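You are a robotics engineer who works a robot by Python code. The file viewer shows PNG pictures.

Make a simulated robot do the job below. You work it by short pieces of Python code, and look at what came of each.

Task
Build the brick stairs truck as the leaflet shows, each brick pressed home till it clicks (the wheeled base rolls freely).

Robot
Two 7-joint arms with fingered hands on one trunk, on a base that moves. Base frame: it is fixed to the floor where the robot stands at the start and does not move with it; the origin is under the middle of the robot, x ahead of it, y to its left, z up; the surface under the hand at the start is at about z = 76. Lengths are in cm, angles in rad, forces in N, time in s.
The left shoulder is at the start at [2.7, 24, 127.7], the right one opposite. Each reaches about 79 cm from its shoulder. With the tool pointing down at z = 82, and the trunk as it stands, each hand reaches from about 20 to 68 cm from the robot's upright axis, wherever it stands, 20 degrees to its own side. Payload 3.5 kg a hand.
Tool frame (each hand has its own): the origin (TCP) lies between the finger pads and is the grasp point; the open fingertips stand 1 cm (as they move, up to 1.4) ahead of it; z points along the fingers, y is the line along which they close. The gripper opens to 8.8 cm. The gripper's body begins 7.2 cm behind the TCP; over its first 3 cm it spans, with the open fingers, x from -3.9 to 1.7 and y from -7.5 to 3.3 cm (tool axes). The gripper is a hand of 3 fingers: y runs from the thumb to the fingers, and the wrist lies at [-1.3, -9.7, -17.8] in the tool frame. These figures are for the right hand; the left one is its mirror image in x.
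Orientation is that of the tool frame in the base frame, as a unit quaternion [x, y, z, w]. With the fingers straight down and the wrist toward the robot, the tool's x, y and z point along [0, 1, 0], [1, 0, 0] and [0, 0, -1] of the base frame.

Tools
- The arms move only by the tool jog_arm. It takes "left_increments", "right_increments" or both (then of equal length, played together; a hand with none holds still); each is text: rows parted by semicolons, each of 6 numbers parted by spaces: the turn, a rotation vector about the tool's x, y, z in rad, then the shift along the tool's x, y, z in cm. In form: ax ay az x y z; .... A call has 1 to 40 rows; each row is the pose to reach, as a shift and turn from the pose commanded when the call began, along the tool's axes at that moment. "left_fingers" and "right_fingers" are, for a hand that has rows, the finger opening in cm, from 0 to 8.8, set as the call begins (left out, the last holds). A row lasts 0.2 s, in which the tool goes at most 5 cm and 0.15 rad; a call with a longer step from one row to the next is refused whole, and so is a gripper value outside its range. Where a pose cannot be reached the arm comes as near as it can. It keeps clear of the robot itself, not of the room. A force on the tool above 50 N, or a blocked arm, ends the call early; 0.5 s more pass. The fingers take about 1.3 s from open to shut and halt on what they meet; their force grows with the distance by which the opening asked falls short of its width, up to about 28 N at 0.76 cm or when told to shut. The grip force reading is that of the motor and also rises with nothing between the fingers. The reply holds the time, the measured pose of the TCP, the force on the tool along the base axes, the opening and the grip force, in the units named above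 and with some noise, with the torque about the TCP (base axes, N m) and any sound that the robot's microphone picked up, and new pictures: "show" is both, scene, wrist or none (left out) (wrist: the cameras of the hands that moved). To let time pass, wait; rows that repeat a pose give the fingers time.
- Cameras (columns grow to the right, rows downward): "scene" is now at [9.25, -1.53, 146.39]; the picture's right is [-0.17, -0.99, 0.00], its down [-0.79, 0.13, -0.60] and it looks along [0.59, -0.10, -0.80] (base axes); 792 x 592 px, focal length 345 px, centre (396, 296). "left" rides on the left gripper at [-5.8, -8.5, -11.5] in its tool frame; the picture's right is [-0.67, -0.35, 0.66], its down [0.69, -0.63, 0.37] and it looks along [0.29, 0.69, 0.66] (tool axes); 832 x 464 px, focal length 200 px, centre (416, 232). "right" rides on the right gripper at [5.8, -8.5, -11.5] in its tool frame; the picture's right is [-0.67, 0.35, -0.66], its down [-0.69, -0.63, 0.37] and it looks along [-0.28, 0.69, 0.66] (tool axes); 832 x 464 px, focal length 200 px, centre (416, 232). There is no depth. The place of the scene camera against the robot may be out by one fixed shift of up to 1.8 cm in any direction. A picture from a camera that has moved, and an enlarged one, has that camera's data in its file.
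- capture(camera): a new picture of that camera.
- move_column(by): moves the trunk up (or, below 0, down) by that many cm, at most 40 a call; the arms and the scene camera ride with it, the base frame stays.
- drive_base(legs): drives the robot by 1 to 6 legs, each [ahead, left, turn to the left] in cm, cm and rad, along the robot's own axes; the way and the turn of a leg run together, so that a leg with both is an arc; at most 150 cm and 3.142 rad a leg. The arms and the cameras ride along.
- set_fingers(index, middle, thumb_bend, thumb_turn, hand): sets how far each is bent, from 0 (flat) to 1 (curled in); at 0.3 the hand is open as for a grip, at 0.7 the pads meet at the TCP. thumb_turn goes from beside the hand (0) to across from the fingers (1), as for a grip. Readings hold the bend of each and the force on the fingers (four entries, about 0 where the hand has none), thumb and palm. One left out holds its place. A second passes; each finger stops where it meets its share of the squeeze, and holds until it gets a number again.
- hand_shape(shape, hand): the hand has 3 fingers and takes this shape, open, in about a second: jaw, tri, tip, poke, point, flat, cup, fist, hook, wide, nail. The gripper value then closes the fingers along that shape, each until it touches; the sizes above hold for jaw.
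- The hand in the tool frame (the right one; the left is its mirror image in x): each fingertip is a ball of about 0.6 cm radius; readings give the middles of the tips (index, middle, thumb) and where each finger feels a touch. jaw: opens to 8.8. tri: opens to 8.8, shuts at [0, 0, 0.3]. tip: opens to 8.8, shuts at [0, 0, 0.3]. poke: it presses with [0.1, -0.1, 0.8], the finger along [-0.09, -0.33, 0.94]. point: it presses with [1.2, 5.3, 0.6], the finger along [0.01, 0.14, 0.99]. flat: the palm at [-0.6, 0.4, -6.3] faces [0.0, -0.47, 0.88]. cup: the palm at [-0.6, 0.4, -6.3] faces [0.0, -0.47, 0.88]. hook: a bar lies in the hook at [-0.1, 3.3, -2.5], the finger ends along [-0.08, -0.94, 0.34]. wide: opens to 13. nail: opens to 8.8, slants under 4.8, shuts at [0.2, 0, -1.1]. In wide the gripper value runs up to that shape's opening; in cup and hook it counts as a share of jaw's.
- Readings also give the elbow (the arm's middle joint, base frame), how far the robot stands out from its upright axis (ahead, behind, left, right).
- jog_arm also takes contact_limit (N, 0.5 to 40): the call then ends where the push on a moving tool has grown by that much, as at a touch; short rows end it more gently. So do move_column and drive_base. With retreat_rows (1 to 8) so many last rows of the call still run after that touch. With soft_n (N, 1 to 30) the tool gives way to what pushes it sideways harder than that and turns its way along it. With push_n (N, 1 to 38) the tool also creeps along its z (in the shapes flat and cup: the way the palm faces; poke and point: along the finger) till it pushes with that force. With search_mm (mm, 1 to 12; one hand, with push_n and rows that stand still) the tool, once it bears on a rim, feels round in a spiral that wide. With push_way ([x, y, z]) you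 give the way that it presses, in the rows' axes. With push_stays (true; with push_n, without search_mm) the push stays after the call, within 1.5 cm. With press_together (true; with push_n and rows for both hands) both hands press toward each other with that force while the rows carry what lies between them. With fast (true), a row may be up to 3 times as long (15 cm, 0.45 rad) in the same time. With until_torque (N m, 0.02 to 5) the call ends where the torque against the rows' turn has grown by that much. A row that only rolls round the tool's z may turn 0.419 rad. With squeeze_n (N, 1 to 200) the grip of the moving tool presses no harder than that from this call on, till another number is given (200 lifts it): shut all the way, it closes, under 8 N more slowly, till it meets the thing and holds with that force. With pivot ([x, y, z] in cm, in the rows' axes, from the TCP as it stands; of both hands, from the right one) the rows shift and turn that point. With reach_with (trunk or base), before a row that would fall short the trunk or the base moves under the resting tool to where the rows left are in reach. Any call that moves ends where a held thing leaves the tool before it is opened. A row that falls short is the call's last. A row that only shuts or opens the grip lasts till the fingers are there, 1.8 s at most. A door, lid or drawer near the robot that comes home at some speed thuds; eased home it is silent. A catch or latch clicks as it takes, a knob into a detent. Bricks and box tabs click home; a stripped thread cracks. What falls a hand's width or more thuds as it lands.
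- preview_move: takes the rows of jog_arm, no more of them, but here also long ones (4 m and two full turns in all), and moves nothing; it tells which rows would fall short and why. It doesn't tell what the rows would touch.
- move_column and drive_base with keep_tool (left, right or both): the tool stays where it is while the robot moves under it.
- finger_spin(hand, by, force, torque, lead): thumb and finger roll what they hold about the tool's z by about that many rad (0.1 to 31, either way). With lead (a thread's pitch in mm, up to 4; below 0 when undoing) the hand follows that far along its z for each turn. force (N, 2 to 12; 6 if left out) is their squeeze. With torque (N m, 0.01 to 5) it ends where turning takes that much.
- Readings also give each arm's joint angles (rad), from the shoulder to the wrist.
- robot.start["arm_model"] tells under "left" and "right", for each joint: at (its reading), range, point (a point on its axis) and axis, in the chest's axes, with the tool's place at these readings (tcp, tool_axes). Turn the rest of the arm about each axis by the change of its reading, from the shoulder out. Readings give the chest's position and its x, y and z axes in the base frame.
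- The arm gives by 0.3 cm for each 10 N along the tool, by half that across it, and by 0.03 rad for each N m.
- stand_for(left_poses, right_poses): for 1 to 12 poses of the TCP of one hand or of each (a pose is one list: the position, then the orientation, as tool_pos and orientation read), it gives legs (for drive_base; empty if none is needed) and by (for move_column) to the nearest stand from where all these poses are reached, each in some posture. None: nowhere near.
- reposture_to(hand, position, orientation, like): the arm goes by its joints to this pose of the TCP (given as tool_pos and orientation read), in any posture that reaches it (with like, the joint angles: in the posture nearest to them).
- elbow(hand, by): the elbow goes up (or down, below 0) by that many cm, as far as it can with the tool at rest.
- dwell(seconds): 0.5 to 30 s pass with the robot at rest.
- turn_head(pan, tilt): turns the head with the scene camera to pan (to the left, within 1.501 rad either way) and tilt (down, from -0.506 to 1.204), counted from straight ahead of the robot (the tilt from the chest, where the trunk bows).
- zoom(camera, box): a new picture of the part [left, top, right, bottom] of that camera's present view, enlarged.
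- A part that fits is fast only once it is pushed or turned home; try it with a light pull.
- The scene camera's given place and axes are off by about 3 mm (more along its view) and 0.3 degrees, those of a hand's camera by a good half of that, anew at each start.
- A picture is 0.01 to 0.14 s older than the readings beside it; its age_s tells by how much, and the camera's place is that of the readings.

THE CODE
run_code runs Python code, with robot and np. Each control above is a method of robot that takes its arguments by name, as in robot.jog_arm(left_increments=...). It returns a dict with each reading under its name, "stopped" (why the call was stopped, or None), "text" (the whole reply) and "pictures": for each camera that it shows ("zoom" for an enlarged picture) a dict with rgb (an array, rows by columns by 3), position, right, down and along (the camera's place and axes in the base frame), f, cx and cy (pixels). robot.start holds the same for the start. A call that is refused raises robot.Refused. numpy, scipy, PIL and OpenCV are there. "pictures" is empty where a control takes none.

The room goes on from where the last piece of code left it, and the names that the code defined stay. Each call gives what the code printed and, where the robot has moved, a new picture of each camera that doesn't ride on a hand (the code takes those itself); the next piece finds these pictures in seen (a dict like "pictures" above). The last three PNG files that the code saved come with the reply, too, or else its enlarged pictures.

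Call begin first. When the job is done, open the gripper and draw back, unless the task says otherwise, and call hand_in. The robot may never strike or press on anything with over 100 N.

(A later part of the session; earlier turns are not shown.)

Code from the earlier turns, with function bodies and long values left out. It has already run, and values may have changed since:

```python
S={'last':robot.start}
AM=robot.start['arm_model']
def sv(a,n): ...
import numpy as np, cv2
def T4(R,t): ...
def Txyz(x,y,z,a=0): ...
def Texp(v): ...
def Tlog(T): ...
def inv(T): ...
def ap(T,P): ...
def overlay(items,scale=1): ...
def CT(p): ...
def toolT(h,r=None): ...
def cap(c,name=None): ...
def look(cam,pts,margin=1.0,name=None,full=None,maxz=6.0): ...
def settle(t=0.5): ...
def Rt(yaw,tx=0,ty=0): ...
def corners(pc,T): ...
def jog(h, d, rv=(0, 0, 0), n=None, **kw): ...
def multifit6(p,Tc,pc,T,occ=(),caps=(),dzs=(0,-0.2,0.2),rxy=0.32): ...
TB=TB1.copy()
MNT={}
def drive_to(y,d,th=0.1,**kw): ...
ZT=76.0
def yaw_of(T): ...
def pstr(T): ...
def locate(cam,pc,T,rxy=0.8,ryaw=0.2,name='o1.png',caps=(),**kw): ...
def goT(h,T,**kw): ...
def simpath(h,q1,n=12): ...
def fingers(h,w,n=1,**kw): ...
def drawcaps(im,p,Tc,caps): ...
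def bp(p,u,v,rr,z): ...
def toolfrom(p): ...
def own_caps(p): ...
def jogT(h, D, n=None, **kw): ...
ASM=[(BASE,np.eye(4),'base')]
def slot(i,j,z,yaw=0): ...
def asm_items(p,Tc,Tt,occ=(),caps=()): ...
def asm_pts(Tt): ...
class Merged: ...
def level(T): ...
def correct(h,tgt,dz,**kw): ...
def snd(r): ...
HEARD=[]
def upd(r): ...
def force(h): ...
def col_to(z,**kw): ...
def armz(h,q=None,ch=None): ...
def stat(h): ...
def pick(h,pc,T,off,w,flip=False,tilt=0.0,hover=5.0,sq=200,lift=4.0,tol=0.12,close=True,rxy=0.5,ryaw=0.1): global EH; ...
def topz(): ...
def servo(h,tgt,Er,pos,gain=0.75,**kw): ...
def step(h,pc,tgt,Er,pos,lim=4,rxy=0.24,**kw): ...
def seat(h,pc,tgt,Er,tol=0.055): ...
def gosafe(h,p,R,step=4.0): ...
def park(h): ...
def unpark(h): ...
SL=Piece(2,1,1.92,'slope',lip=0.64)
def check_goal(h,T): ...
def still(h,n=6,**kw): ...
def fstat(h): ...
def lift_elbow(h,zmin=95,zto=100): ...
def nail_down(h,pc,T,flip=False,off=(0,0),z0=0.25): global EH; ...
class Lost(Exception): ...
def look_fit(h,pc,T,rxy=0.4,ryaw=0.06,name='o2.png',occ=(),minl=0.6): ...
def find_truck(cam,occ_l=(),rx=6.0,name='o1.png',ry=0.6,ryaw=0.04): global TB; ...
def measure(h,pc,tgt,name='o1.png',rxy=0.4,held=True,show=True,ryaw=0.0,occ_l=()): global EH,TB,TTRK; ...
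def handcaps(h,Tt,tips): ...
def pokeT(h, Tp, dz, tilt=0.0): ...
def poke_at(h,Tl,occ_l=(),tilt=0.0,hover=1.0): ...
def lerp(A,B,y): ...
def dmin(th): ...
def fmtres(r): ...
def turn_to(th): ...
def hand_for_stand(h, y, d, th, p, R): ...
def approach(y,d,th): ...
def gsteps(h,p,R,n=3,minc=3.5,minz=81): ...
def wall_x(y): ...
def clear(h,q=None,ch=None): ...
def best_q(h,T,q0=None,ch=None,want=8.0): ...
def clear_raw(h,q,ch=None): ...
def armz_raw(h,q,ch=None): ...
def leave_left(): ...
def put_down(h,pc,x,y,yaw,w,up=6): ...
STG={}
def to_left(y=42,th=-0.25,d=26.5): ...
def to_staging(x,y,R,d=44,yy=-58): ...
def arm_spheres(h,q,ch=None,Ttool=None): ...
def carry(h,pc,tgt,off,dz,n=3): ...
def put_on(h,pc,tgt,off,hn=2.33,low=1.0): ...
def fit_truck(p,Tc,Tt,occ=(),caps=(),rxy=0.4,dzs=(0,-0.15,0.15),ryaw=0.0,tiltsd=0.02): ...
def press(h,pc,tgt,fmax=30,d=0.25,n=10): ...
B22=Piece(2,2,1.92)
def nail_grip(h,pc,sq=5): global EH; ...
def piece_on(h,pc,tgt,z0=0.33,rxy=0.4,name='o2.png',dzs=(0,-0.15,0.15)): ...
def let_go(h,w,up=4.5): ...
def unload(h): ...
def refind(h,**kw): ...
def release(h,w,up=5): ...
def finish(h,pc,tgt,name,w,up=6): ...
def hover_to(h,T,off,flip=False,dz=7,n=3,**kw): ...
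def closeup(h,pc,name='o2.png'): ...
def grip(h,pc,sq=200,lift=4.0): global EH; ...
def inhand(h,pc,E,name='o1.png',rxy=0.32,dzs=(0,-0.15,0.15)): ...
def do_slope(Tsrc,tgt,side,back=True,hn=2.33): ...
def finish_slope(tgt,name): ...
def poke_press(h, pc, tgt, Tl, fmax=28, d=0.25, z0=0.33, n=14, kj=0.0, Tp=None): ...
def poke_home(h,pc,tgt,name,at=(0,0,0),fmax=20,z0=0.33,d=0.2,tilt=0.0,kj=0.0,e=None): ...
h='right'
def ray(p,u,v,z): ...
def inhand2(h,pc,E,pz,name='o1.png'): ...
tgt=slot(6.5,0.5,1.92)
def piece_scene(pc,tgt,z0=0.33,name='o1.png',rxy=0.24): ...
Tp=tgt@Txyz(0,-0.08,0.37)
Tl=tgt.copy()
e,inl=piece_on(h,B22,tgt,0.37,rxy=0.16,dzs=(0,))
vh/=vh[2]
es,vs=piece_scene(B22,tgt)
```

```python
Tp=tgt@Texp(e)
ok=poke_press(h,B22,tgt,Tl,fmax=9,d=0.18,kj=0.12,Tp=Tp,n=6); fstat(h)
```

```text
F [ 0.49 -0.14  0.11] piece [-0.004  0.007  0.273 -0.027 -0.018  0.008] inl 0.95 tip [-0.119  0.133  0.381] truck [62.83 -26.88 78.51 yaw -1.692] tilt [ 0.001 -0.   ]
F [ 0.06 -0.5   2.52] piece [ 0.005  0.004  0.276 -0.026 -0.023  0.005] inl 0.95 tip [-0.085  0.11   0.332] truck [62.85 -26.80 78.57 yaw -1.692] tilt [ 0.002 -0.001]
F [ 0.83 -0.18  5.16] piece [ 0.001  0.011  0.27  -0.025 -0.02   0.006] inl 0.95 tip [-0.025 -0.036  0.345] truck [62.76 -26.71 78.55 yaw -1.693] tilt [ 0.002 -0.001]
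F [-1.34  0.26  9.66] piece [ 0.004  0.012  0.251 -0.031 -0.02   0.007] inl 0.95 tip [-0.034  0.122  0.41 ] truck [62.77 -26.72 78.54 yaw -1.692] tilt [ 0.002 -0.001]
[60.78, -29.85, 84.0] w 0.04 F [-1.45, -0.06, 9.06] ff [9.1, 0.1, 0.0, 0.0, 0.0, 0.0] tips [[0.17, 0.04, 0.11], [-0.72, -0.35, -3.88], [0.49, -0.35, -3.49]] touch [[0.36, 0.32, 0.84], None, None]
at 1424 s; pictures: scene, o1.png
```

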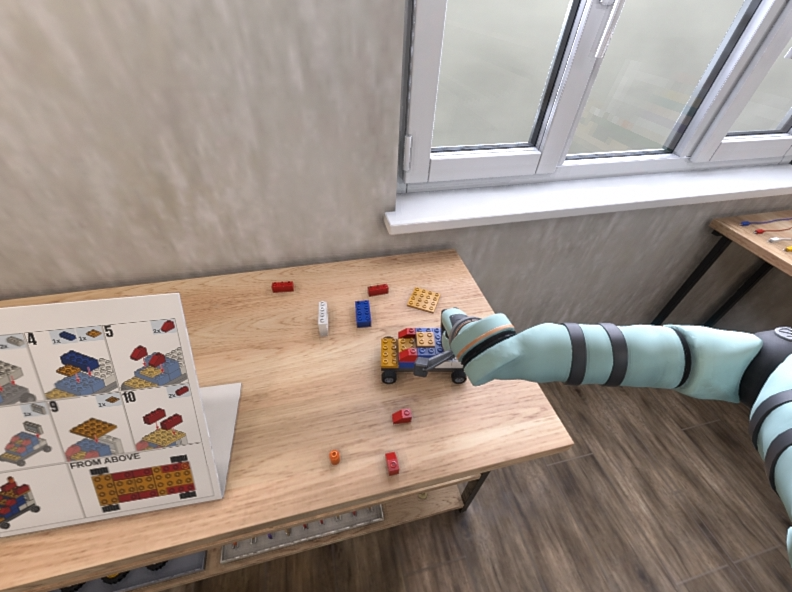

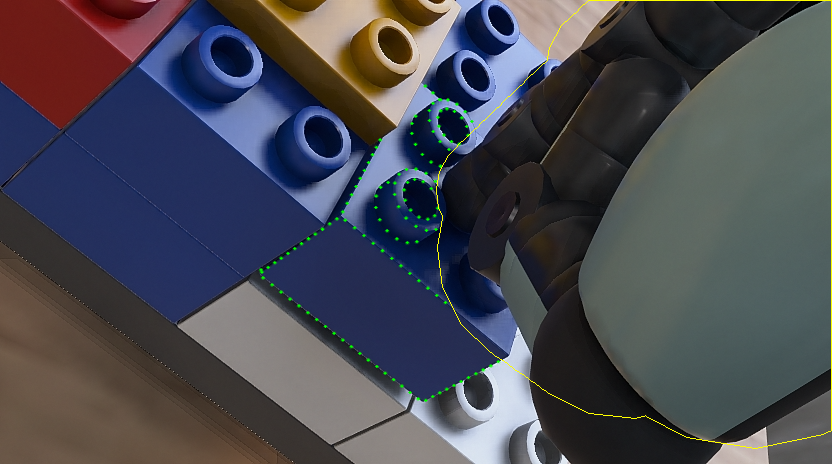

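```python
def poke_more(h,pc,tgt,Tl,fmax=22,d=0.18,kj=0.0,z0=0.2,n=10):
    n0=len(HEARD); Tp=tgt@Txyz(0,0,z0); F=force(h)
    for k in range(n):
        j=TB[:3,1]; lat=np.clip(0.04*(F@j+kj*F[2])+kj*d*1.5,-0.1,0.1); jog(h,j*lat+[0,0,-d]); F=force(h)
        if any('click' in s for _,s in HEARD[n0:]): print('F',F,'CLICKED'); return True
        measure(h,None,None,held=False,occ_l=[(pc,Tp)],name=None,show=False,rxy=0.24)
        p=look(h,corners(pc,TB@Tp),0.8); caps=handcaps(h,np.eye(4),p['tips'][h]); oc=[(q,TTRK@t) for q,t,_ in ASM]
        E,info=multifit6(p,MNT[h],pc,TTRK@Tp,oc,caps,dzs=(0,-0.15),rxy=0.08); e=Tlog(inv(TTRK@tgt)@E)
        if info['inl']>0.6: Tp=inv(TTRK)@E
        sv(drawcaps(overlay([(p,MNT[h],pc,E,oc,caps)]),p,MNT[h],caps),'o1.png')
        print('F',F,'piece',e,'inl %.2f'%info['inl'],'tilt',S['tilt'])
        if F[2]>fmax or np.hypot(F[0],F[1])>9 or (info['inl']>0.6 and np.abs(e[3:5]).max()>0.2) or np.abs(S['tilt']).max()>0.02: break
    return False
def poke_end(h,pc,tgt,name,ok):
    unload(h); jog(h,[0,0,0.6],n=2); jog(h,[0,0,4]); settle()
    if ok: ASM.append((pc,tgt,name))
    refind(h)
ok=poke_more(h,B22,tgt,Tl,fmax=24,kj=0.1); poke_end(h,B22,tgt,'B22near',ok); print(len(ASM),len([s for _,s in HEARD if 'click' in s]))
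```

```text
F [-2.91  0.29 11.76] piece [ 0.008  0.009  0.208 -0.031 -0.024  0.005] inl 0.96 tilt [ 0.001 -0.001]
F [-4.26  0.37 12.13] piece [ 0.016  0.016  0.087 -0.03  -0.024  0.003] inl 0.95 tilt [-0.    -0.001]
F [-3.88  0.47 15.65] piece [ 0.041  0.057  0.01  -0.024 -0.022  0.002] inl 0.96 tilt [ 0.001 -0.001]
F [-4.14  0.49 17.58] piece [ 0.035  0.052 -0.018 -0.02  -0.003  0.   ] inl 0.98 tilt [ 0.002 -0.002]
F [-3.69  0.26 21.6 ] piece [ 0.036  0.046 -0.02  -0.017 -0.002 -0.   ] inl 0.96 tilt [ 0.001 -0.003]
   >> 1431.2 heard: click
F [-3.57  0.41 23.5 ] CLICKED
truck [62.74 -26.94 78.50 yaw -1.691] inl 0.81 [ 0.001 -0.002  0.   ]
13 11
at 1438 s; pictures: scene, o1.png
```

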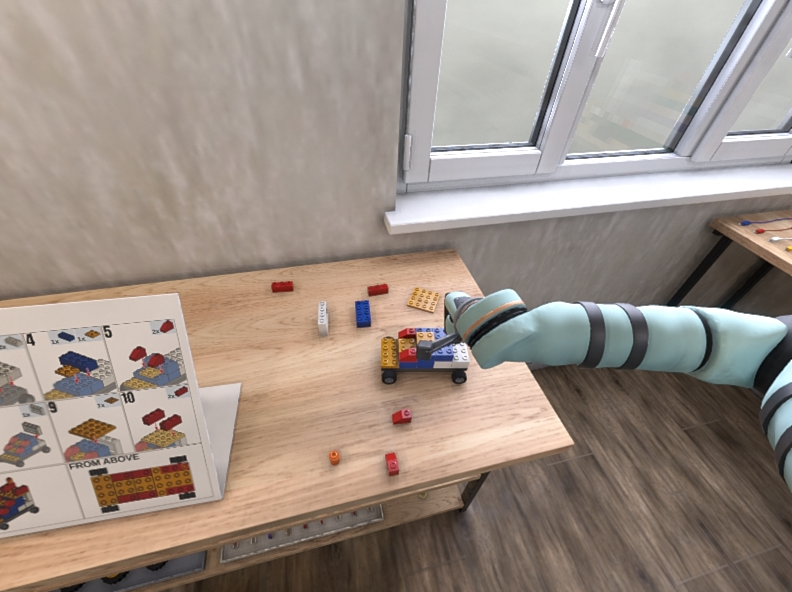

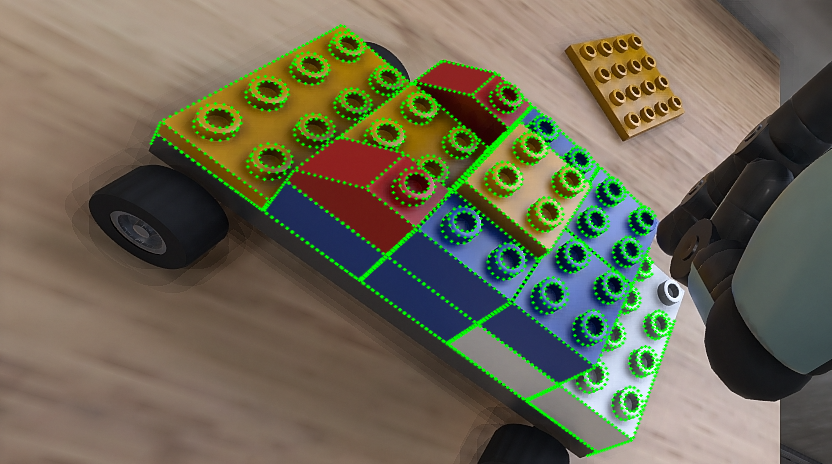

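```python
print([(t,s) for t,s in HEARD]); print([n for _,_,n in ASM])
tgt=slot(4.5,3,3.84)
Er=do_slope(STG['s3'],tgt,+1,back=False,hn=1.05)
```

```text
[(204.0, 'heard: click'), (414.1, 'heard: click'), (744.6, 'heard: click'), (804.8, 'heard: click'), (864.4, 'heard: click'), (900.0, 'heard: click'), (967.0, 'heard: click'), (1036.9, 'heard: click'), (1264.1, 'heard: click'), (1335.5, 'heard: click'), (1431.2, 'heard: click')]
['base', 'blue45', 'blue23', 'y24', 'white67', 'white89', 'y22a', 'blue45b', 'slope23far', 'slope23near', 'Y22b', 'B22far', 'B22near']
right tcp [51.85, -21.27, 86.79] elbow [42.08, -51.49, 103.91] q [1.098, 0.946, -1.11, 2.334, 1.29, -2.063, 2.304] leaf (21.8, 'cam') armz 95.5
right tcp [51.93, -21.58, 82.89] elbow [40.93, -51.57, 101.47] q [1.016, 0.916, -1.157, 2.281, 1.124, -1.991, 2.248] leaf (21.1, 'cam') armz 91.6
right [52.01 -21.02 76.00 yaw -1.583] inl 0.94 in tool [0.574 0.065 7.03 ]
right [52.10 -20.94 75.96 yaw -1.583] inl 0.99 in tool [ 0.178 -0.027  3.924]
right [51.82 -20.98 75.94 yaw -1.586] inl 0.93 in tool [ 0.119 -0.021  1.816]
right [51.94 -21.03 75.98 yaw -1.590] inl 0.93 in tool [ 0.403 -0.163  1.826]
right [51.95 -21.15 75.85 yaw -1.585] inl 0.90 in tool [0.289 0.054 2.011]
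right [52.09 -21.07 75.91 yaw -1.583] inl 0.90 in tool [0.206 0.117 1.919]
right tcp [52.01, -21.24, 77.75] elbow [39.54, -50.82, 98.96] q [0.935, 0.867, -1.234, 2.178, 0.92, -1.857, 2.21] leaf (20.1, 'cam') armz 86.4
F [-0.25, 0.61, 0.45]
grip 1.04 [8.4, 0.0, 0.1, 0.0, 8.3, 0.1] [[0.15, 0.93, 0.32], [-0.77, -0.29, -4.73], [0.06, -1.33, 0.11]] [0.17, 0.31, -0.2]
[8.5, 0.0, 0.1, 0.0, 8.5, 0.0]
in hand [ 0.021  0.011 -0.026] [ 0.283 -0.101  1.842] inl 0.93
right tcp [65.45, -27.55, 88.45] elbow [41.91, -52.65, 105.97] q [1.114, 1.004, -0.967, 1.908, 1.22, -1.752, 1.888] leaf (24.7, 'cam') armz 96.9
err [ 0.137  0.246  3.48  -0.01   0.001 -0.003] inl 0.92/0.79 truck [62.70 -26.82 78.39 yaw -1.691] hand [ 0.292 -0.119  1.826]
F [-0.03 -0.03  0.16] err [-0.129  0.219  1.537 -0.004  0.009 -0.053] inl 0.91/0.78 truck [62.80 -26.94 78.57 yaw -1.691] hand [ 0.351 -0.1    1.827]
F [-0.01  0.23 -0.01] err [-0.007  0.349  1.22   0.001 -0.005  0.005] inl 0.91/0.78 truck [62.75 -26.86 78.42 yaw -1.692] hand [ 0.339 -0.101  1.83 ]
F [ 0.16 -0.12  0.22] err [-0.005  0.278  0.517 -0.001 -0.006  0.005] inl 0.87/0.79 truck [62.89 -26.97 78.52 yaw -1.691] hand [ 0.347 -0.123  1.805]
F [0.01 0.27 0.05] err [ 0.029 -0.045  0.573  0.001  0.001 -0.009] inl 0.84/0.78 truck [62.79 -26.73 78.45 yaw -1.690] hand [ 0.356 -0.144  1.767]
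STOP stopped in row 1 (right hand): the force on the tool changed by as much as was asked; the commanded pose now lies on the row's line, as far along as the tool got
F [0.34 0.11 2.67] err [ 0.007  0.007  0.321 -0.007 -0.001 -0.005] inl 0.84/0.79 truck [62.87 -26.78 78.60 yaw -1.691] hand [ 0.335 -0.115  1.764]
[65.19, -27.5, 85.11] w 1.04 F [0.18, 0.33, 2.15] ff [9.2, 0.0, 0.0, 0.1, 10.3, 0.1] tips [[0.15, 0.93, 0.32], [-0.8, -0.25, -5.02], [0.11, -1.3, 0.2]] touch [[0.12, 0.67, 0.43], None, [-0.03, -0.97, 0.32]]
at 1467 s; pictures: scene, o1.png, o2.png
```

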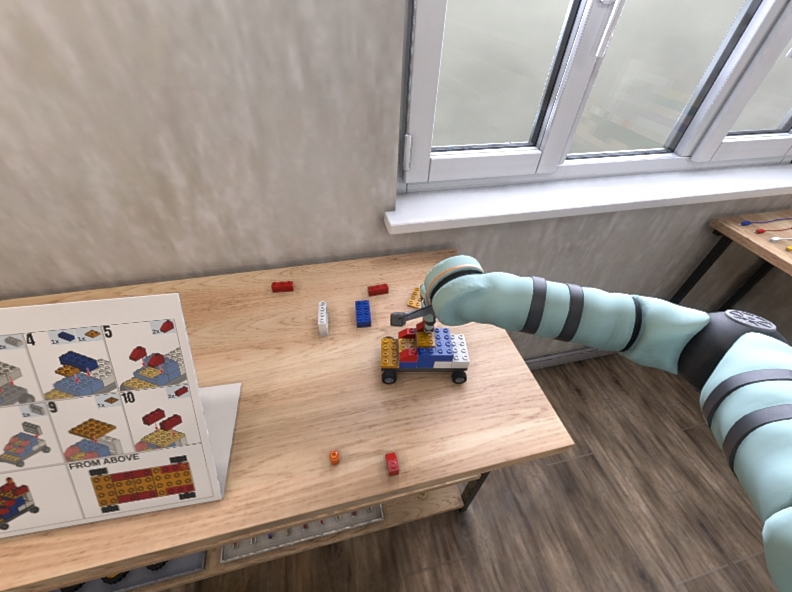

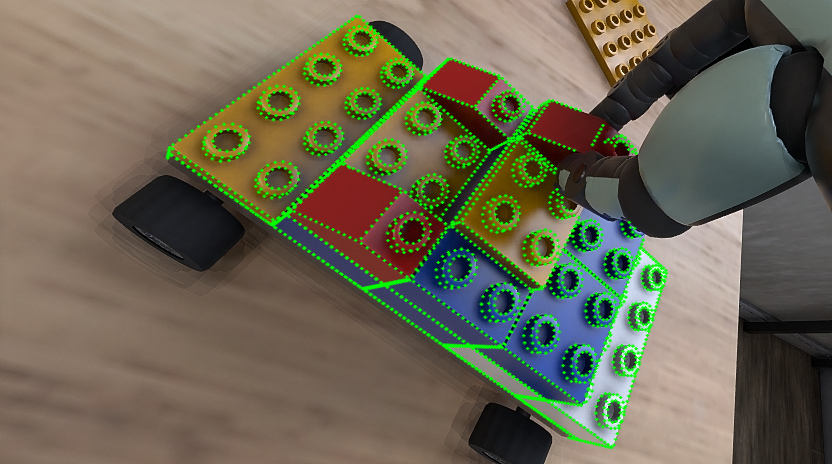

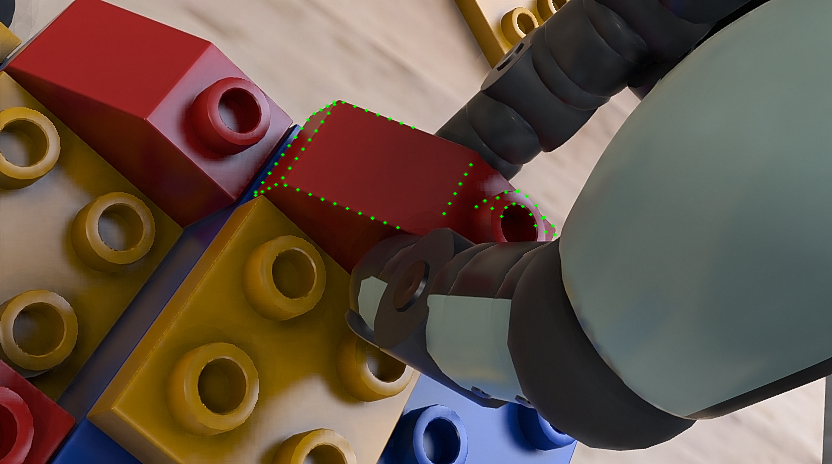

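```python
print(finish_slope(tgt,'slope45far'))
```

```text
F [ 0.25 -0.3   2.47] err [ 0.017  0.039  0.284 -0.004  0.007  0.001] inl 0.80/0.79 truck [62.89 -26.73 78.60 yaw -1.692] hand [ 0.323 -0.079  1.804]
F [ 0.26 -0.12  6.6 ] err [-0.011 -0.058  0.398 -0.002 -0.008 -0.014] inl 0.90/0.79 truck [62.85 -26.70 78.55 yaw -1.689] hand [ 0.343 -0.144  1.668]
[65.25, -27.37, 84.97] w 1.05 F [0.87, -0.14, 6.28] ff [9.9, 0.0, 0.0, 0.1, 13.7, 0.1] tips [[0.15, 0.93, 0.32], [-0.8, -0.25, -5.02], [0.13, -1.26, 0.13]] touch [[0.09, 0.7, 0.4], None, [0.06, -1.05, 0.4]]
released 2.42 [0.06, -0.01, 0.22] [0.1, 0.0, 0.0, 0.0, 0.3, 0.0]
truck [62.74 -27.28 78.45 yaw -1.691] inl 0.77 [ 0.003 -0.001  0.   ]
truck [62.74 -27.28 78.45 yaw -1.691] inl 0.78 [ 0.003 -0.001  0.   ]
piece [ 0.023  0.038  0.231 -0.073  0.011 -0.004] inl 0.91
poke off [0.23 0.07 1.89]
poke off [ 0.129 -0.049  0.611]
poke off [-0.057  0.004 -0.039]
F [ 0.26 -0.4  -0.15] piece [-0.179 -0.207  0.416 -0.017  0.088 -0.049] inl 0.63 tip [ 0.122 -0.08   0.804] truck [62.82 -27.02 78.53 yaw -1.691] tilt [ 0.002 -0.003]
F [-0.19 -0.15 -0.18] piece [ 0.008  0.038  0.132 -0.008  0.124 -0.012] inl 0.91 tip [ 0.122 -0.12   0.709] truck [62.84 -27.02 78.44 yaw -1.692] tilt [ 0.003 -0.003]
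F [0.35 0.21 3.17] piece [ 0.009  0.036  0.131 -0.007  0.127 -0.011] inl 0.92 tip [ 0.143 -0.127  0.68 ] truck [62.74 -26.93 78.65 yaw -1.691] tilt [ 0.002 -0.001]
F [-0.51 -0.19  6.21] piece [ 0.009  0.03   0.145 -0.018  0.114 -0.012] inl 0.92 tip [ 0.076 -0.067  0.63 ] truck [62.64 -26.99 78.56 yaw -1.692] tilt [ 0.002 -0.001]
F [ 0.   -0.14  7.  ] piece [ 0.013  0.026  0.014 -0.101  0.029  0.007] inl 0.97 tip [-0.382  0.224  0.441] truck [62.70 -27.52 78.43 yaw -1.691] tilt [ 0.002 -0.   ]
F [ 0.63 -0.12  8.95] piece [-0.107 -0.099  0.083 -0.072  0.06   0.005] inl 0.80 tip [-0.376  0.129  0.416] truck [62.70 -27.31 78.43 yaw -1.690] tilt [0.002 0.   ]
   >> 1489.8 heard: click
F [-0.03  0.15  6.78] CLICKED
[0.55, 0.53, 0.24, 0.23]
truck [62.35 -28.65 78.52 yaw -1.695] inl 0.78
True
at 1494 s; pictures: scene, o2.png, o1.png
```

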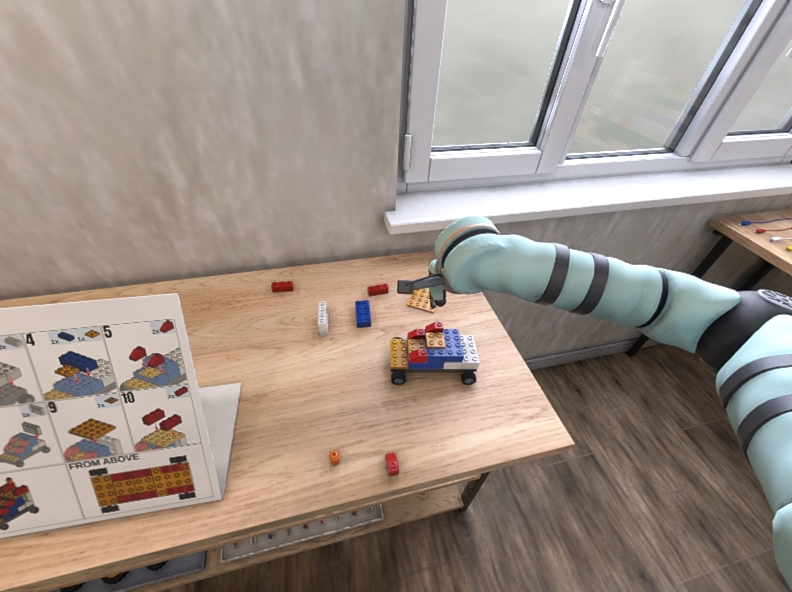

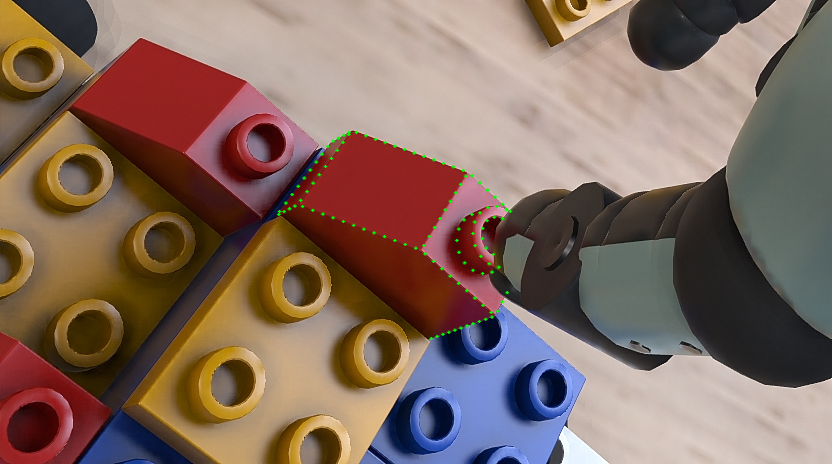

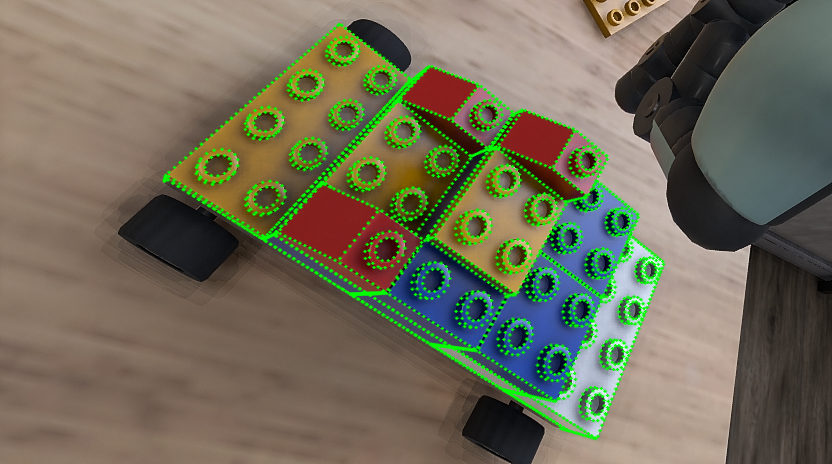

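```python
p=cap('scene'); c=ray(p,392,464,77.2); print(c)
TS4=locate('scene',SL,Txyz(45,-17.8,ZT,np.pi+0.05),1.0,0.2,name='o1.png')
q0=np.array(S['last'][h+'_joint angles'])
for (x,y) in ((45,-17.8),(54,-12),(68,-10),(74,-38)):
    q=q0; print(x,y)
    for yaw in (0.5,1.0,1.6,2.0,2.3,2.6):
        q,s=best_q(h,T4(Rt(yaw),[x,y,77.9]),q); print('  ',yaw,s)
    q=q0
    for yaw in (-0.4,-0.7,-1.0,-1.5):
        q,s=best_q(h,T4(Rt(yaw),[x,y,77.9]),q); print('  ',yaw,s)
print(np.array(AM[h]['range']))
```

```text
[ 45.658 -17.777  77.2  ]
scene [44.86 -18.40 75.99 yaw -3.067] inl 0.92 s 0.57
45 -17.8
   0.5 err 0.00 (20.6, 'fing') armz 86.3 q [ 0.83  0.88 -1.25  2.33  0.74 -1.59  1.7 ] el [ 37. -52.  97.]
   1.0 err 0.00 (19.3, 'fing') armz 86.3 q [ 0.96  1.03 -1.33  2.27  0.82 -1.03  1.05] el [ 39. -54. 102.]
   1.6 err 0.00 (18.8, 'fing') armz 86.3 q [ 1.04  1.04 -1.32  2.09  1.49 -0.81 -0.08] el [ 40. -54. 104.]
   2.0 err 0.00 (19.2, 'fing') armz 86.3 q [ 1.05  0.97 -1.26  1.95  1.93 -1.04 -0.63] el [ 41. -52. 103.]
   2.3 err 0.00 (19.9, 'fing') armz 86.3 q [ 1.1   0.89 -1.26  1.84  2.14 -1.26 -0.88] el [ 42. -50. 103.]
   2.6 err 0.00 (20.7, 'fing') armz 86.3 q [ 1.15  0.81 -1.29  1.74  2.28 -1.48 -1.07] el [ 44. -48. 103.]
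   -0.4 err 0.00 (15.6, 'cam') armz 86.3 q [ 0.38  0.25 -0.83  2.18  0.77 -2.68  2.4 ] el [ 25. -39.  84.]
   -0.7 err 0.00 (13.4, 'cam') armz 86.3 q [ 0.26 -0.02 -0.7   2.07  0.51 -2.76  2.42] el [ 21. -32.  83.]
   -1.0 err 0.00 (12.1, 'cam') armz 86.3 q [ 0.2  -0.24 -0.58  1.96  0.26 -2.76  2.49] el [ 18. -27.  84.]
   -1.5 err 5.08 (14.5, 'fore') armz 83.4 q [ 0.18 -0.3  -0.46  1.85  0.21 -2.76  2.87] el [ 18. -25.  84.]
54 -12
   0.5 err 0.00 (15.8, 'cam') armz 86.3 q [ 1.01  0.7  -1.2   1.96  0.86 -1.44  1.53] el [ 42. -46.  98.]
   1.0 err 0.00 (15.2, 'fing') armz 86.3 q [ 1.08  0.81 -1.25  1.89  1.05 -0.99  0.8 ] el [ 43. -48. 101.]
   1.6 err 0.00 (14.4, 'fing') armz 86.3 q [ 1.07  0.76 -1.13  1.67  1.72 -1.02 -0.27] el [ 43. -47. 100.]
   2.0 err 0.00 (14.2, 'fing') armz 86.3 q [ 1.1   0.66 -1.08  1.48  2.05 -1.31 -0.71] el [ 44. -44. 100.]
   2.3 err 0.00 (14.5, 'fing') armz 86.3 q [ 1.15  0.58 -1.09  1.33  2.23 -1.55 -0.94] el [ 45. -41. 100.]
   2.6 err 0.00 (15.1, 'fing') armz 86.3 q [ 1.21  0.49 -1.12  1.18  2.36 -1.79 -1.12] el [ 45. -38. 101.]
   -0.4 err 0.02 (7.5, 'cam') armz 86.3 q [ 0.96  0.39 -1.1   1.8   1.17 -2.42  2.69] el [ 41. -38.  93.]
   -0.7 err 0.11 (6.2, 'cam') armz 83.7 q [ 0.69  0.05 -0.73  1.67  0.91 -2.76  2.72] el [ 33. -31.  87.]
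   -1.0 err 0.06 (6.6, 'cam') armz 84.7 q [ 0.61 -0.24 -0.47  1.52  0.5  -2.76  2.69] el [ 29. -24.  87.]
   -1.5 err 5.84 (7.8, 'fore') armz 83.9 q [ 0.65 -0.3  -0.24  1.37  0.37 -2.7   2.9 ] el [ 29. -23.  88.]
68 -10
   0.5 err 0.00 (14.5, 'cam') armz 86.3 q [ 1.18  0.53 -1.13  1.34  1.01 -1.1   1.06] el [ 45. -40. 100.]
   1.0 err 0.00 (15.2, 'fing') armz 86.3 q [ 1.16  0.53 -1.04  1.2   1.43 -0.96  0.16] el [ 45. -40. 100.]
   1.6 err 0.00 (14.0, 'fing') armz 86.3 q [ 1.21  0.34 -0.79  0.77  1.91 -1.35 -0.75] el [ 45. -34. 100.]
   2.0 err 1.03 (14.0, 'fing') armz 86.6 q [ 1.43  0.16 -0.99  0.19  2.34 -1.63 -1.28] el [ 46. -27. 105.]
   2.3 err 3.15 (14.9, 'fing') armz 87.3 q [ 1.46  0.15 -1.06  0.19  2.43 -1.79 -1.43] el [ 46. -26. 105.]
   2.6 err 4.95 (16.1, 'fing') armz 87.8 q [ 1.48  0.13 -1.13  0.19  2.49 -1.95 -1.57] el [ 46. -25. 105.]
   -0.4 err 0.00 (9.3, 'fore') armz 86.3 q [ 1.24  0.3  -1.14  1.17  1.01 -1.8   2.18] el [ 45. -32. 100.]
   -0.7 err 0.03 (7.3, 'fore') armz 86.3 q [ 1.25  0.16 -1.03  0.98  1.03 -2.    2.44] el [ 44. -29.  99.]
   -1.0 err 0.07 (6.4, 'fore') armz 86.3 q [ 1.31  0.01 -0.92  0.69  1.03 -2.1   2.64] el [ 43. -24. 101.]
   -1.5 err 2.24 (6.9, 'fore') armz 86.9 q [ 1.46 -0.25  0.25  0.19  0.03 -2.06  2.83] el [ 42. -18. 105.]
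74 -38
   0.5 err 0.00 (20.1, 'wall-fing') armz 86.3 q [ 0.88  0.9  -0.68  1.17  1.46 -0.97  0.12] el [ 39. -52. 100.]
   1.0 err 0.00 (21.1, 'wall-fing') armz 86.3 q [ 0.96  0.76 -0.5   0.83  1.86 -1.29 -0.65] el [ 41. -49. 100.]
   1.6 err 2.03 (21.4, 'wall-fore') armz 86.9 q [ 1.28  0.62 -0.85  0.19  2.4  -1.69 -1.34] el [ 46. -41. 105.]
   2.0 err 4.64 (20.6, 'wall-fore') armz 87.7 q [ 1.32  0.6  -0.97  0.19  2.5  -1.91 -1.53] el [ 47. -40. 105.]
   2.3 err 6.15 (19.9, 'wall-fore') armz 88.2 q [ 1.35  0.58 -1.07  0.19  2.55 -2.05 -1.69] el [ 47. -39. 105.]
   2.6 err 7.14 (19.3, 'wall-fore') armz 88.5 q [ 1.37  0.55 -1.16  0.2   2.57 -2.17 -1.86] el [ 47. -38. 106.]
   -0.4 err 0.00 (20.2, 'wall-fing') armz 86.3 q [ 1.03  0.9  -1.    1.33  0.99 -1.33  1.67] el [ 41. -51. 102.]
   -0.7 err 0.00 (20.8, 'wall-fing') armz 86.3 q [ 1.05  0.81 -0.97  1.25  1.02 -1.59  1.99] el [ 42. -48. 101.]
   -1.0 err 0.00 (21.5, 'wall-cam') armz 86.3 q [ 1.06  0.68 -0.86  1.11  1.04 -1.85  2.26] el [ 43. -45. 100.]
   -1.5 err 0.00 (16.8, 'wall-cam') armz 86.3 q [ 1.19  0.46 -0.73  0.69  1.06 -2.08  2.63] el [ 45. -38. 101.]
[[-1.152  2.967]
 [-0.401  2.566]
 [-2.566  2.566]
 [ 0.035  2.513]
 [-2.862  2.862]
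 [-2.862  2.862]
 [-3.002  3.002]]
at 1494 s; pictures: o1.png
```

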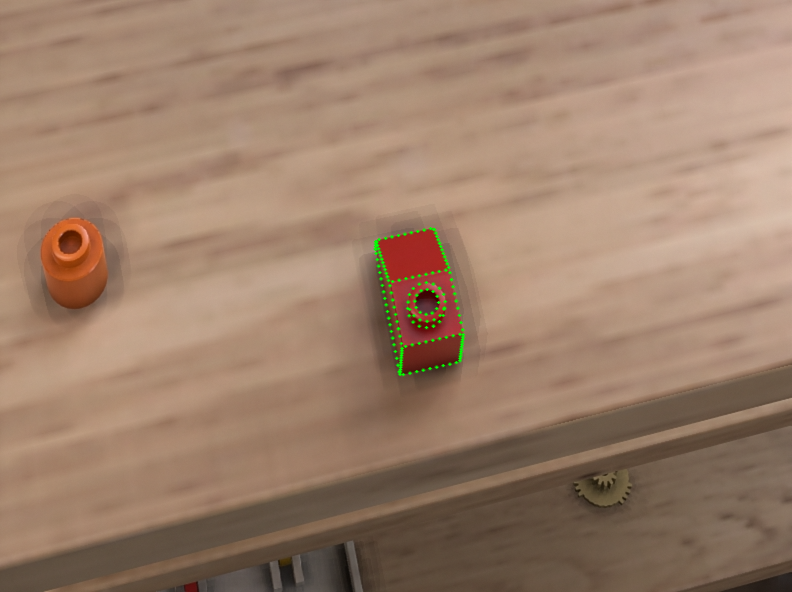

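```python
q=q0
for yaw in (1.0,1.6,2.2,2.6,2.9,3.05):
    q,s=best_q(h,T4(Rt(yaw),[52,-15,77.9]),q); print('  ',yaw,s)
upd(robot.hand_shape(shape='tip',hand=h)); fingers(h,3.0,squeeze_n=200)
gsteps(h,[54,-22,90],Rt(0.8),2); lift_elbow(h,100,104)
hover_to(h,TS4,(0.3,0,1.9),flip=True,dz=7)
TS4=pick(h,SL,TS4,(0.3,0,1.9),2.8,flip=True,sq=9,tol=0.1)
```

```text
1.0 err 0.00 (17.6, 'fing') armz 86.3 q [ 0.95  0.88 -1.15  2.    1.04 -1.04  0.77] el [ 40. -51. 100.]
   1.6 err 0.00 (16.6, 'fing') armz 86.3 q [ 0.94  0.82 -1.02  1.79  1.68 -1.09 -0.25] el [ 40. -50.  99.]
   2.2 err 0.00 (16.9, 'fing') armz 86.3 q [ 1.03  0.69 -1.    1.53  2.13 -1.52 -0.82] el [ 42. -46.  99.]
   2.6 err 0.00 (17.8, 'fing') armz 86.3 q [ 1.12  0.59 -1.06  1.37  2.33 -1.81 -1.06] el [ 44. -42. 100.]
   2.9 err 0.00 (17.9, 'hand') armz 86.3 q [ 1.19  0.51 -1.11  1.26  2.43 -2.02 -1.21] el [ 45. -39. 100.]
   3.05 err 0.00 (17.0, 'wrist') armz 86.3 q [ 1.22  0.48 -1.14  1.22  2.47 -2.12 -1.27] el [ 45. -38. 101.]
right tcp [54.01, -22.03, 89.88] elbow [38.47, -56.56, 106.23] q [0.986, 1.154, -0.86, 2.229, 1.377, -1.29, 0.949] leaf (24.2, 'fing') armz 98.6
right tcp [45.24, -18.4, 84.91] elbow [38.33, -55.37, 102.91] q [0.935, 1.065, -0.96, 2.197, 1.735, -1.15, -0.045] leaf (20.1, 'fing') armz 93.7
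right tcp [45.22, -18.53, 82.87] elbow [37.6, -55.14, 102.19] q [0.89, 1.042, -0.977, 2.171, 1.682, -1.126, -0.08] leaf (19.9, 'fing') armz 91.5
right [44.83 -18.22 75.96 yaw -3.065] inl 0.96 in tool [0.464 0.252 6.867]
right [44.77 -18.19 75.82 yaw -3.073] inl 0.94 in tool [0.253 0.053 4.345]
right [44.82 -18.18 75.85 yaw -3.072] inl 0.93 in tool [ 0.259 -0.109  2.035]
right [44.87 -18.16 75.94 yaw -3.072] inl 0.97 in tool [ 0.445 -0.088  1.783]
right [44.91 -18.23 75.94 yaw -3.076] inl 0.95 in tool [0.231 0.077 1.992]
right tcp [45.1, -18.33, 77.92] elbow [36.72, -54.52, 98.94] q [0.806, 0.976, -1.019, 2.08, 1.588, -1.066, -0.162] leaf (19.4, 'fing') armz 86.5
F [0.36, 0.1, 0.31]
grip 1.45 [7.0, 0.0, 0.0, 0.0, 7.1, 0.0] [[0.06, 1.08, 0.37], [-0.74, -0.31, -4.7], [0.01, -1.15, 0.17]] [0.06, 0.0, -0.09]
[7.0, 0.0, 0.0, 0.1, 7.0, 0.0]
in hand [-0.01   0.001  3.12 ] [0.258 0.078 1.972] inl 0.96
at 1514 s; pictures: scene, o2.png, o1.png
```

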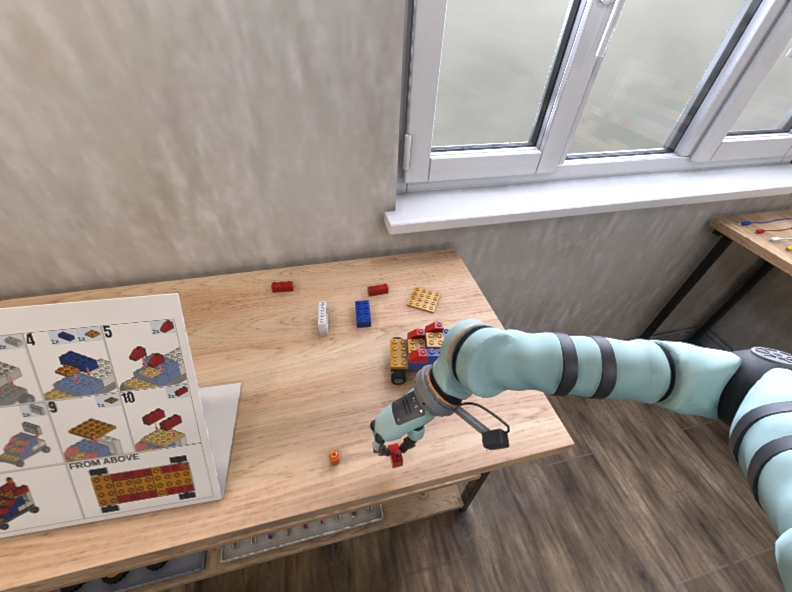

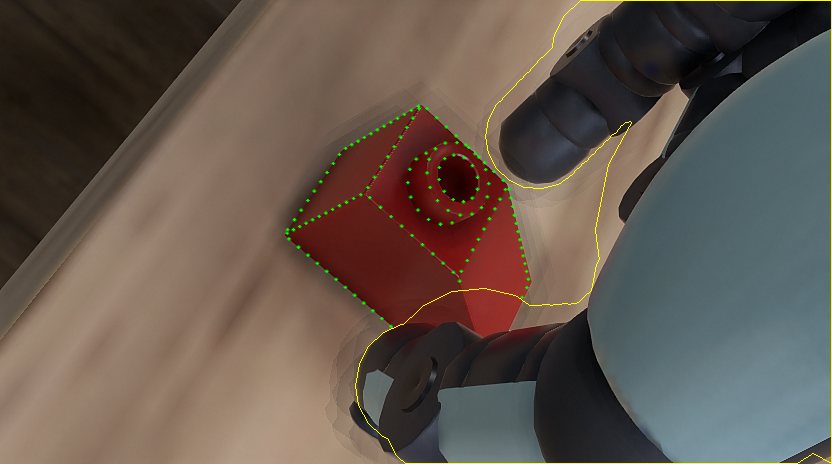

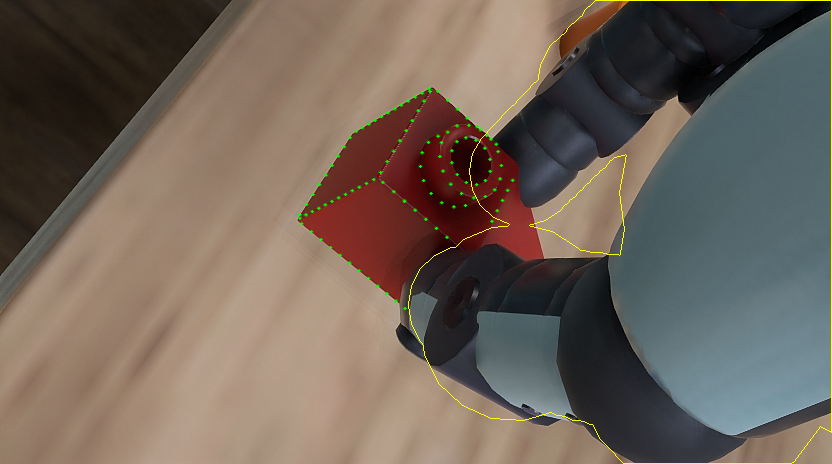

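```python
gsteps(h,[53,-15.5,83.5],Rt(2.93),4); lift_elbow(h,100,103)
TS4=put_down(h,SL,53,-15.5,-1.78,2.6,up=8); stat(h)
gsteps(h,[53,-15.5,87],Rt(1.4),3); lift_elbow(h,100,104); gsteps(h,[53,-15.8,86],Rt(-0.15),4); lift_elbow(h,100,103)
```

```text
right tcp [53.08, -15.53, 83.48] elbow [46.62, -40.48, 104.6] q [1.318, 0.599, -1.159, 1.337, 2.597, -2.058, -1.148] leaf (17.8, 'wrist') armz 92.1
right tcp [53.32, -15.07, 78.64] elbow [45.99, -38.77, 101.74] q [1.244, 0.522, -1.154, 1.227, 2.478, -2.018, -1.234] leaf (18.0, 'wrist') armz 87.2
down True [ 0.12  0.07 -0.07] [ 53.183 -15.365  75.769]
right [53.06 -15.34 75.95 yaw -1.809] inl 0.96 in tool [0.16  0.253 9.842]
right tcp [53.34, -15.22, 85.83] elbow [47.34, -40.22, 106.06] q [1.36, 0.614, -1.155, 1.356, 2.644, -2.072, -1.098] leaf (17.3, 'wrist') armz 94.4
right tcp [53.25, -15.55, 86.93] elbow [42.47, -51.7, 105.62] q [1.14, 0.991, -1.056, 1.983, 1.686, -1.079, 0.152] leaf (16.9, 'fing') armz 95.6
right tcp [52.95, -15.71, 86.12] elbow [44.84, -44.7, 103.26] q [1.216, 0.719, -1.201, 2.155, 1.417, -2.272, 2.604] leaf (14.9, 'cam') armz 94.8
at 1535 s; pictures: scene, o2.png
```

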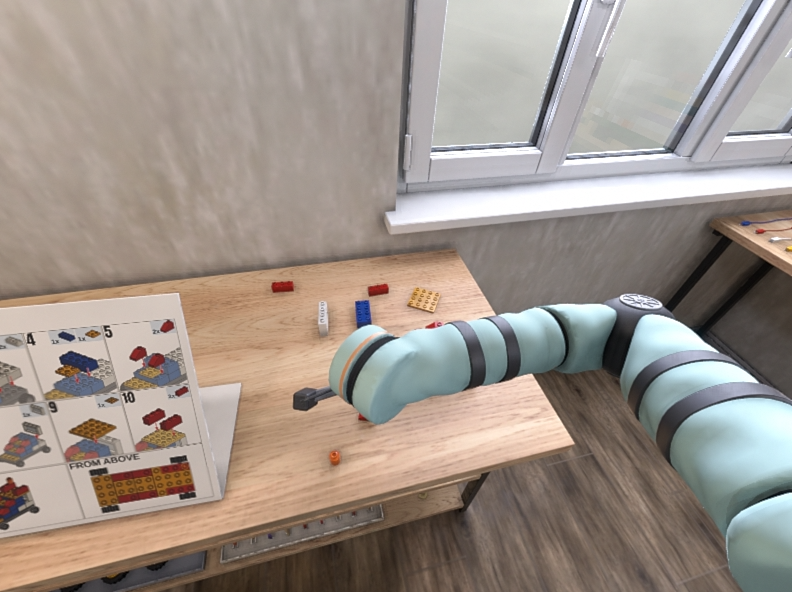

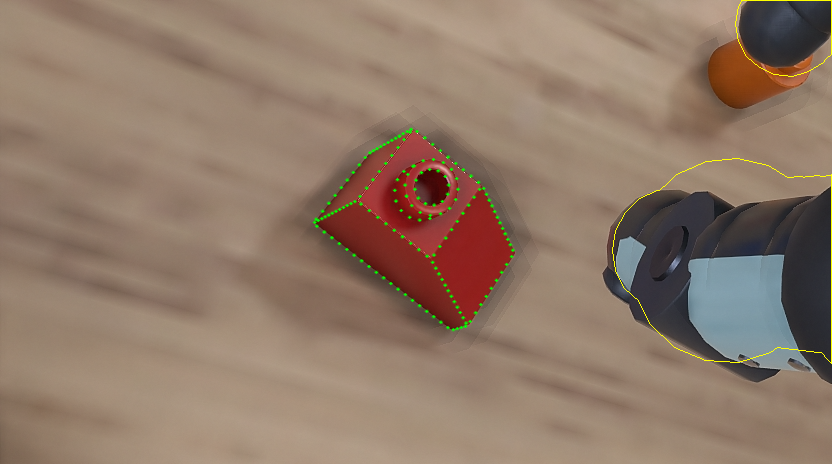

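```python
tgt=slot(4.5,0,3.84)
Er=do_slope(TS4,tgt,-1,back=False,hn=1.05)
```

```text
right tcp [53.13, -15.68, 88.16] elbow [46.06, -43.33, 105.7] q [1.318, 0.714, -1.23, 2.147, 1.58, -2.365, 2.794] leaf (14.3, 'cam') armz 96.8
right tcp [52.9, -15.63, 82.97] elbow [45.06, -43.23, 101.79] q [1.194, 0.674, -1.281, 2.087, 1.36, -2.267, 2.71] leaf (13.3, 'cam') armz 91.4
right [53.24 -15.29 75.96 yaw -1.819] inl 0.97 in tool [0.39  0.25  6.918]
right [53.18 -15.40 75.96 yaw -1.817] inl 0.97 in tool [0.174 0.032 4.185]
right [53.10 -15.35 76.02 yaw -1.825] inl 0.88 in tool [ 0.294 -0.035  1.813]
right tcp [53.13, -15.67, 77.74] elbow [43.76, -43.01, 99.07] q [1.112, 0.63, -1.333, 1.986, 1.166, -2.135, 2.628] leaf (12.3, 'cam') armz 86.4
F [0.27, -0.02, -0.16]
grip 1.34 [7.2, 0.0, 0.0, 0.0, 7.2, 0.1] [[-0.01, 0.99, 0.36], [-0.67, -0.35, -4.58], [-0.02, -1.25, 0.2]] [0.15, -0.04, -0.16]
[7.2, 0.1, 0.1, 0.1, 7.3, 0.0]
in hand [ 0.031  0.007 -0.009] [ 0.278 -0.102  1.836] inl 0.93
right tcp [59.45, -28.32, 89.69] elbow [39.82, -55.15, 106.23] q [1.054, 1.107, -0.934, 2.178, 1.286, -1.899, 2.063] leaf (25.8, 'cam') armz 98.1
err [-0.081 -0.742  4.994  0.012 -0.005 -0.003] inl 0.88/0.80 truck [62.39 -28.47 78.43 yaw -1.696] hand [ 0.323 -0.185  1.7  ]
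F [-0.05  0.05  0.2 ] err [-0.087 -0.114  1.273 -0.028  0.007  0.002] inl 0.88/0.79 truck [62.32 -28.62 78.48 yaw -1.695] hand [ 0.285 -0.123  1.834]
F [-0.15  0.02  0.11] err [ 0.089 -0.289  1.229 -0.005 -0.017 -0.011] inl 0.85/0.81 truck [62.43 -28.53 78.48 yaw -1.696] hand [ 0.291 -0.14   1.803]
F [-0.19 -0.46 -0.04] err [ 0.033 -0.229  0.735  0.008 -0.014 -0.015] inl 0.87/0.81 truck [62.48 -28.53 78.61 yaw -1.695] hand [ 0.3   -0.172  1.755]
F [-0.29  0.08  0.37] err [ 0.047 -0.023  0.533 -0.009 -0.003 -0.008] inl 0.88/0.83 truck [62.37 -28.49 78.49 yaw -1.696] hand [ 0.301 -0.183  1.753]
F [-0.11 -0.16  2.66] err [-0.018 -0.065  0.38   0.008  0.002 -0.02 ] inl 0.84/0.82 truck [62.34 -28.46 78.50 yaw -1.694] hand [ 0.327 -0.181  1.675]
[59.98, -28.53, 85.01] w 1.34 F [0.62, 0.15, 2.02] ff [7.8, 0.0, 0.0, 0.1, 7.2, 0.0] tips [[-0.01, 0.99, 0.36], [-0.68, -0.16, -4.88], [-0.02, -1.25, 0.2]] touch [[0.05, 0.72, 0.31], None, [0.0, -0.89, 0.19]]
at 1561 s; pictures: scene, o1.png, o2.png
```

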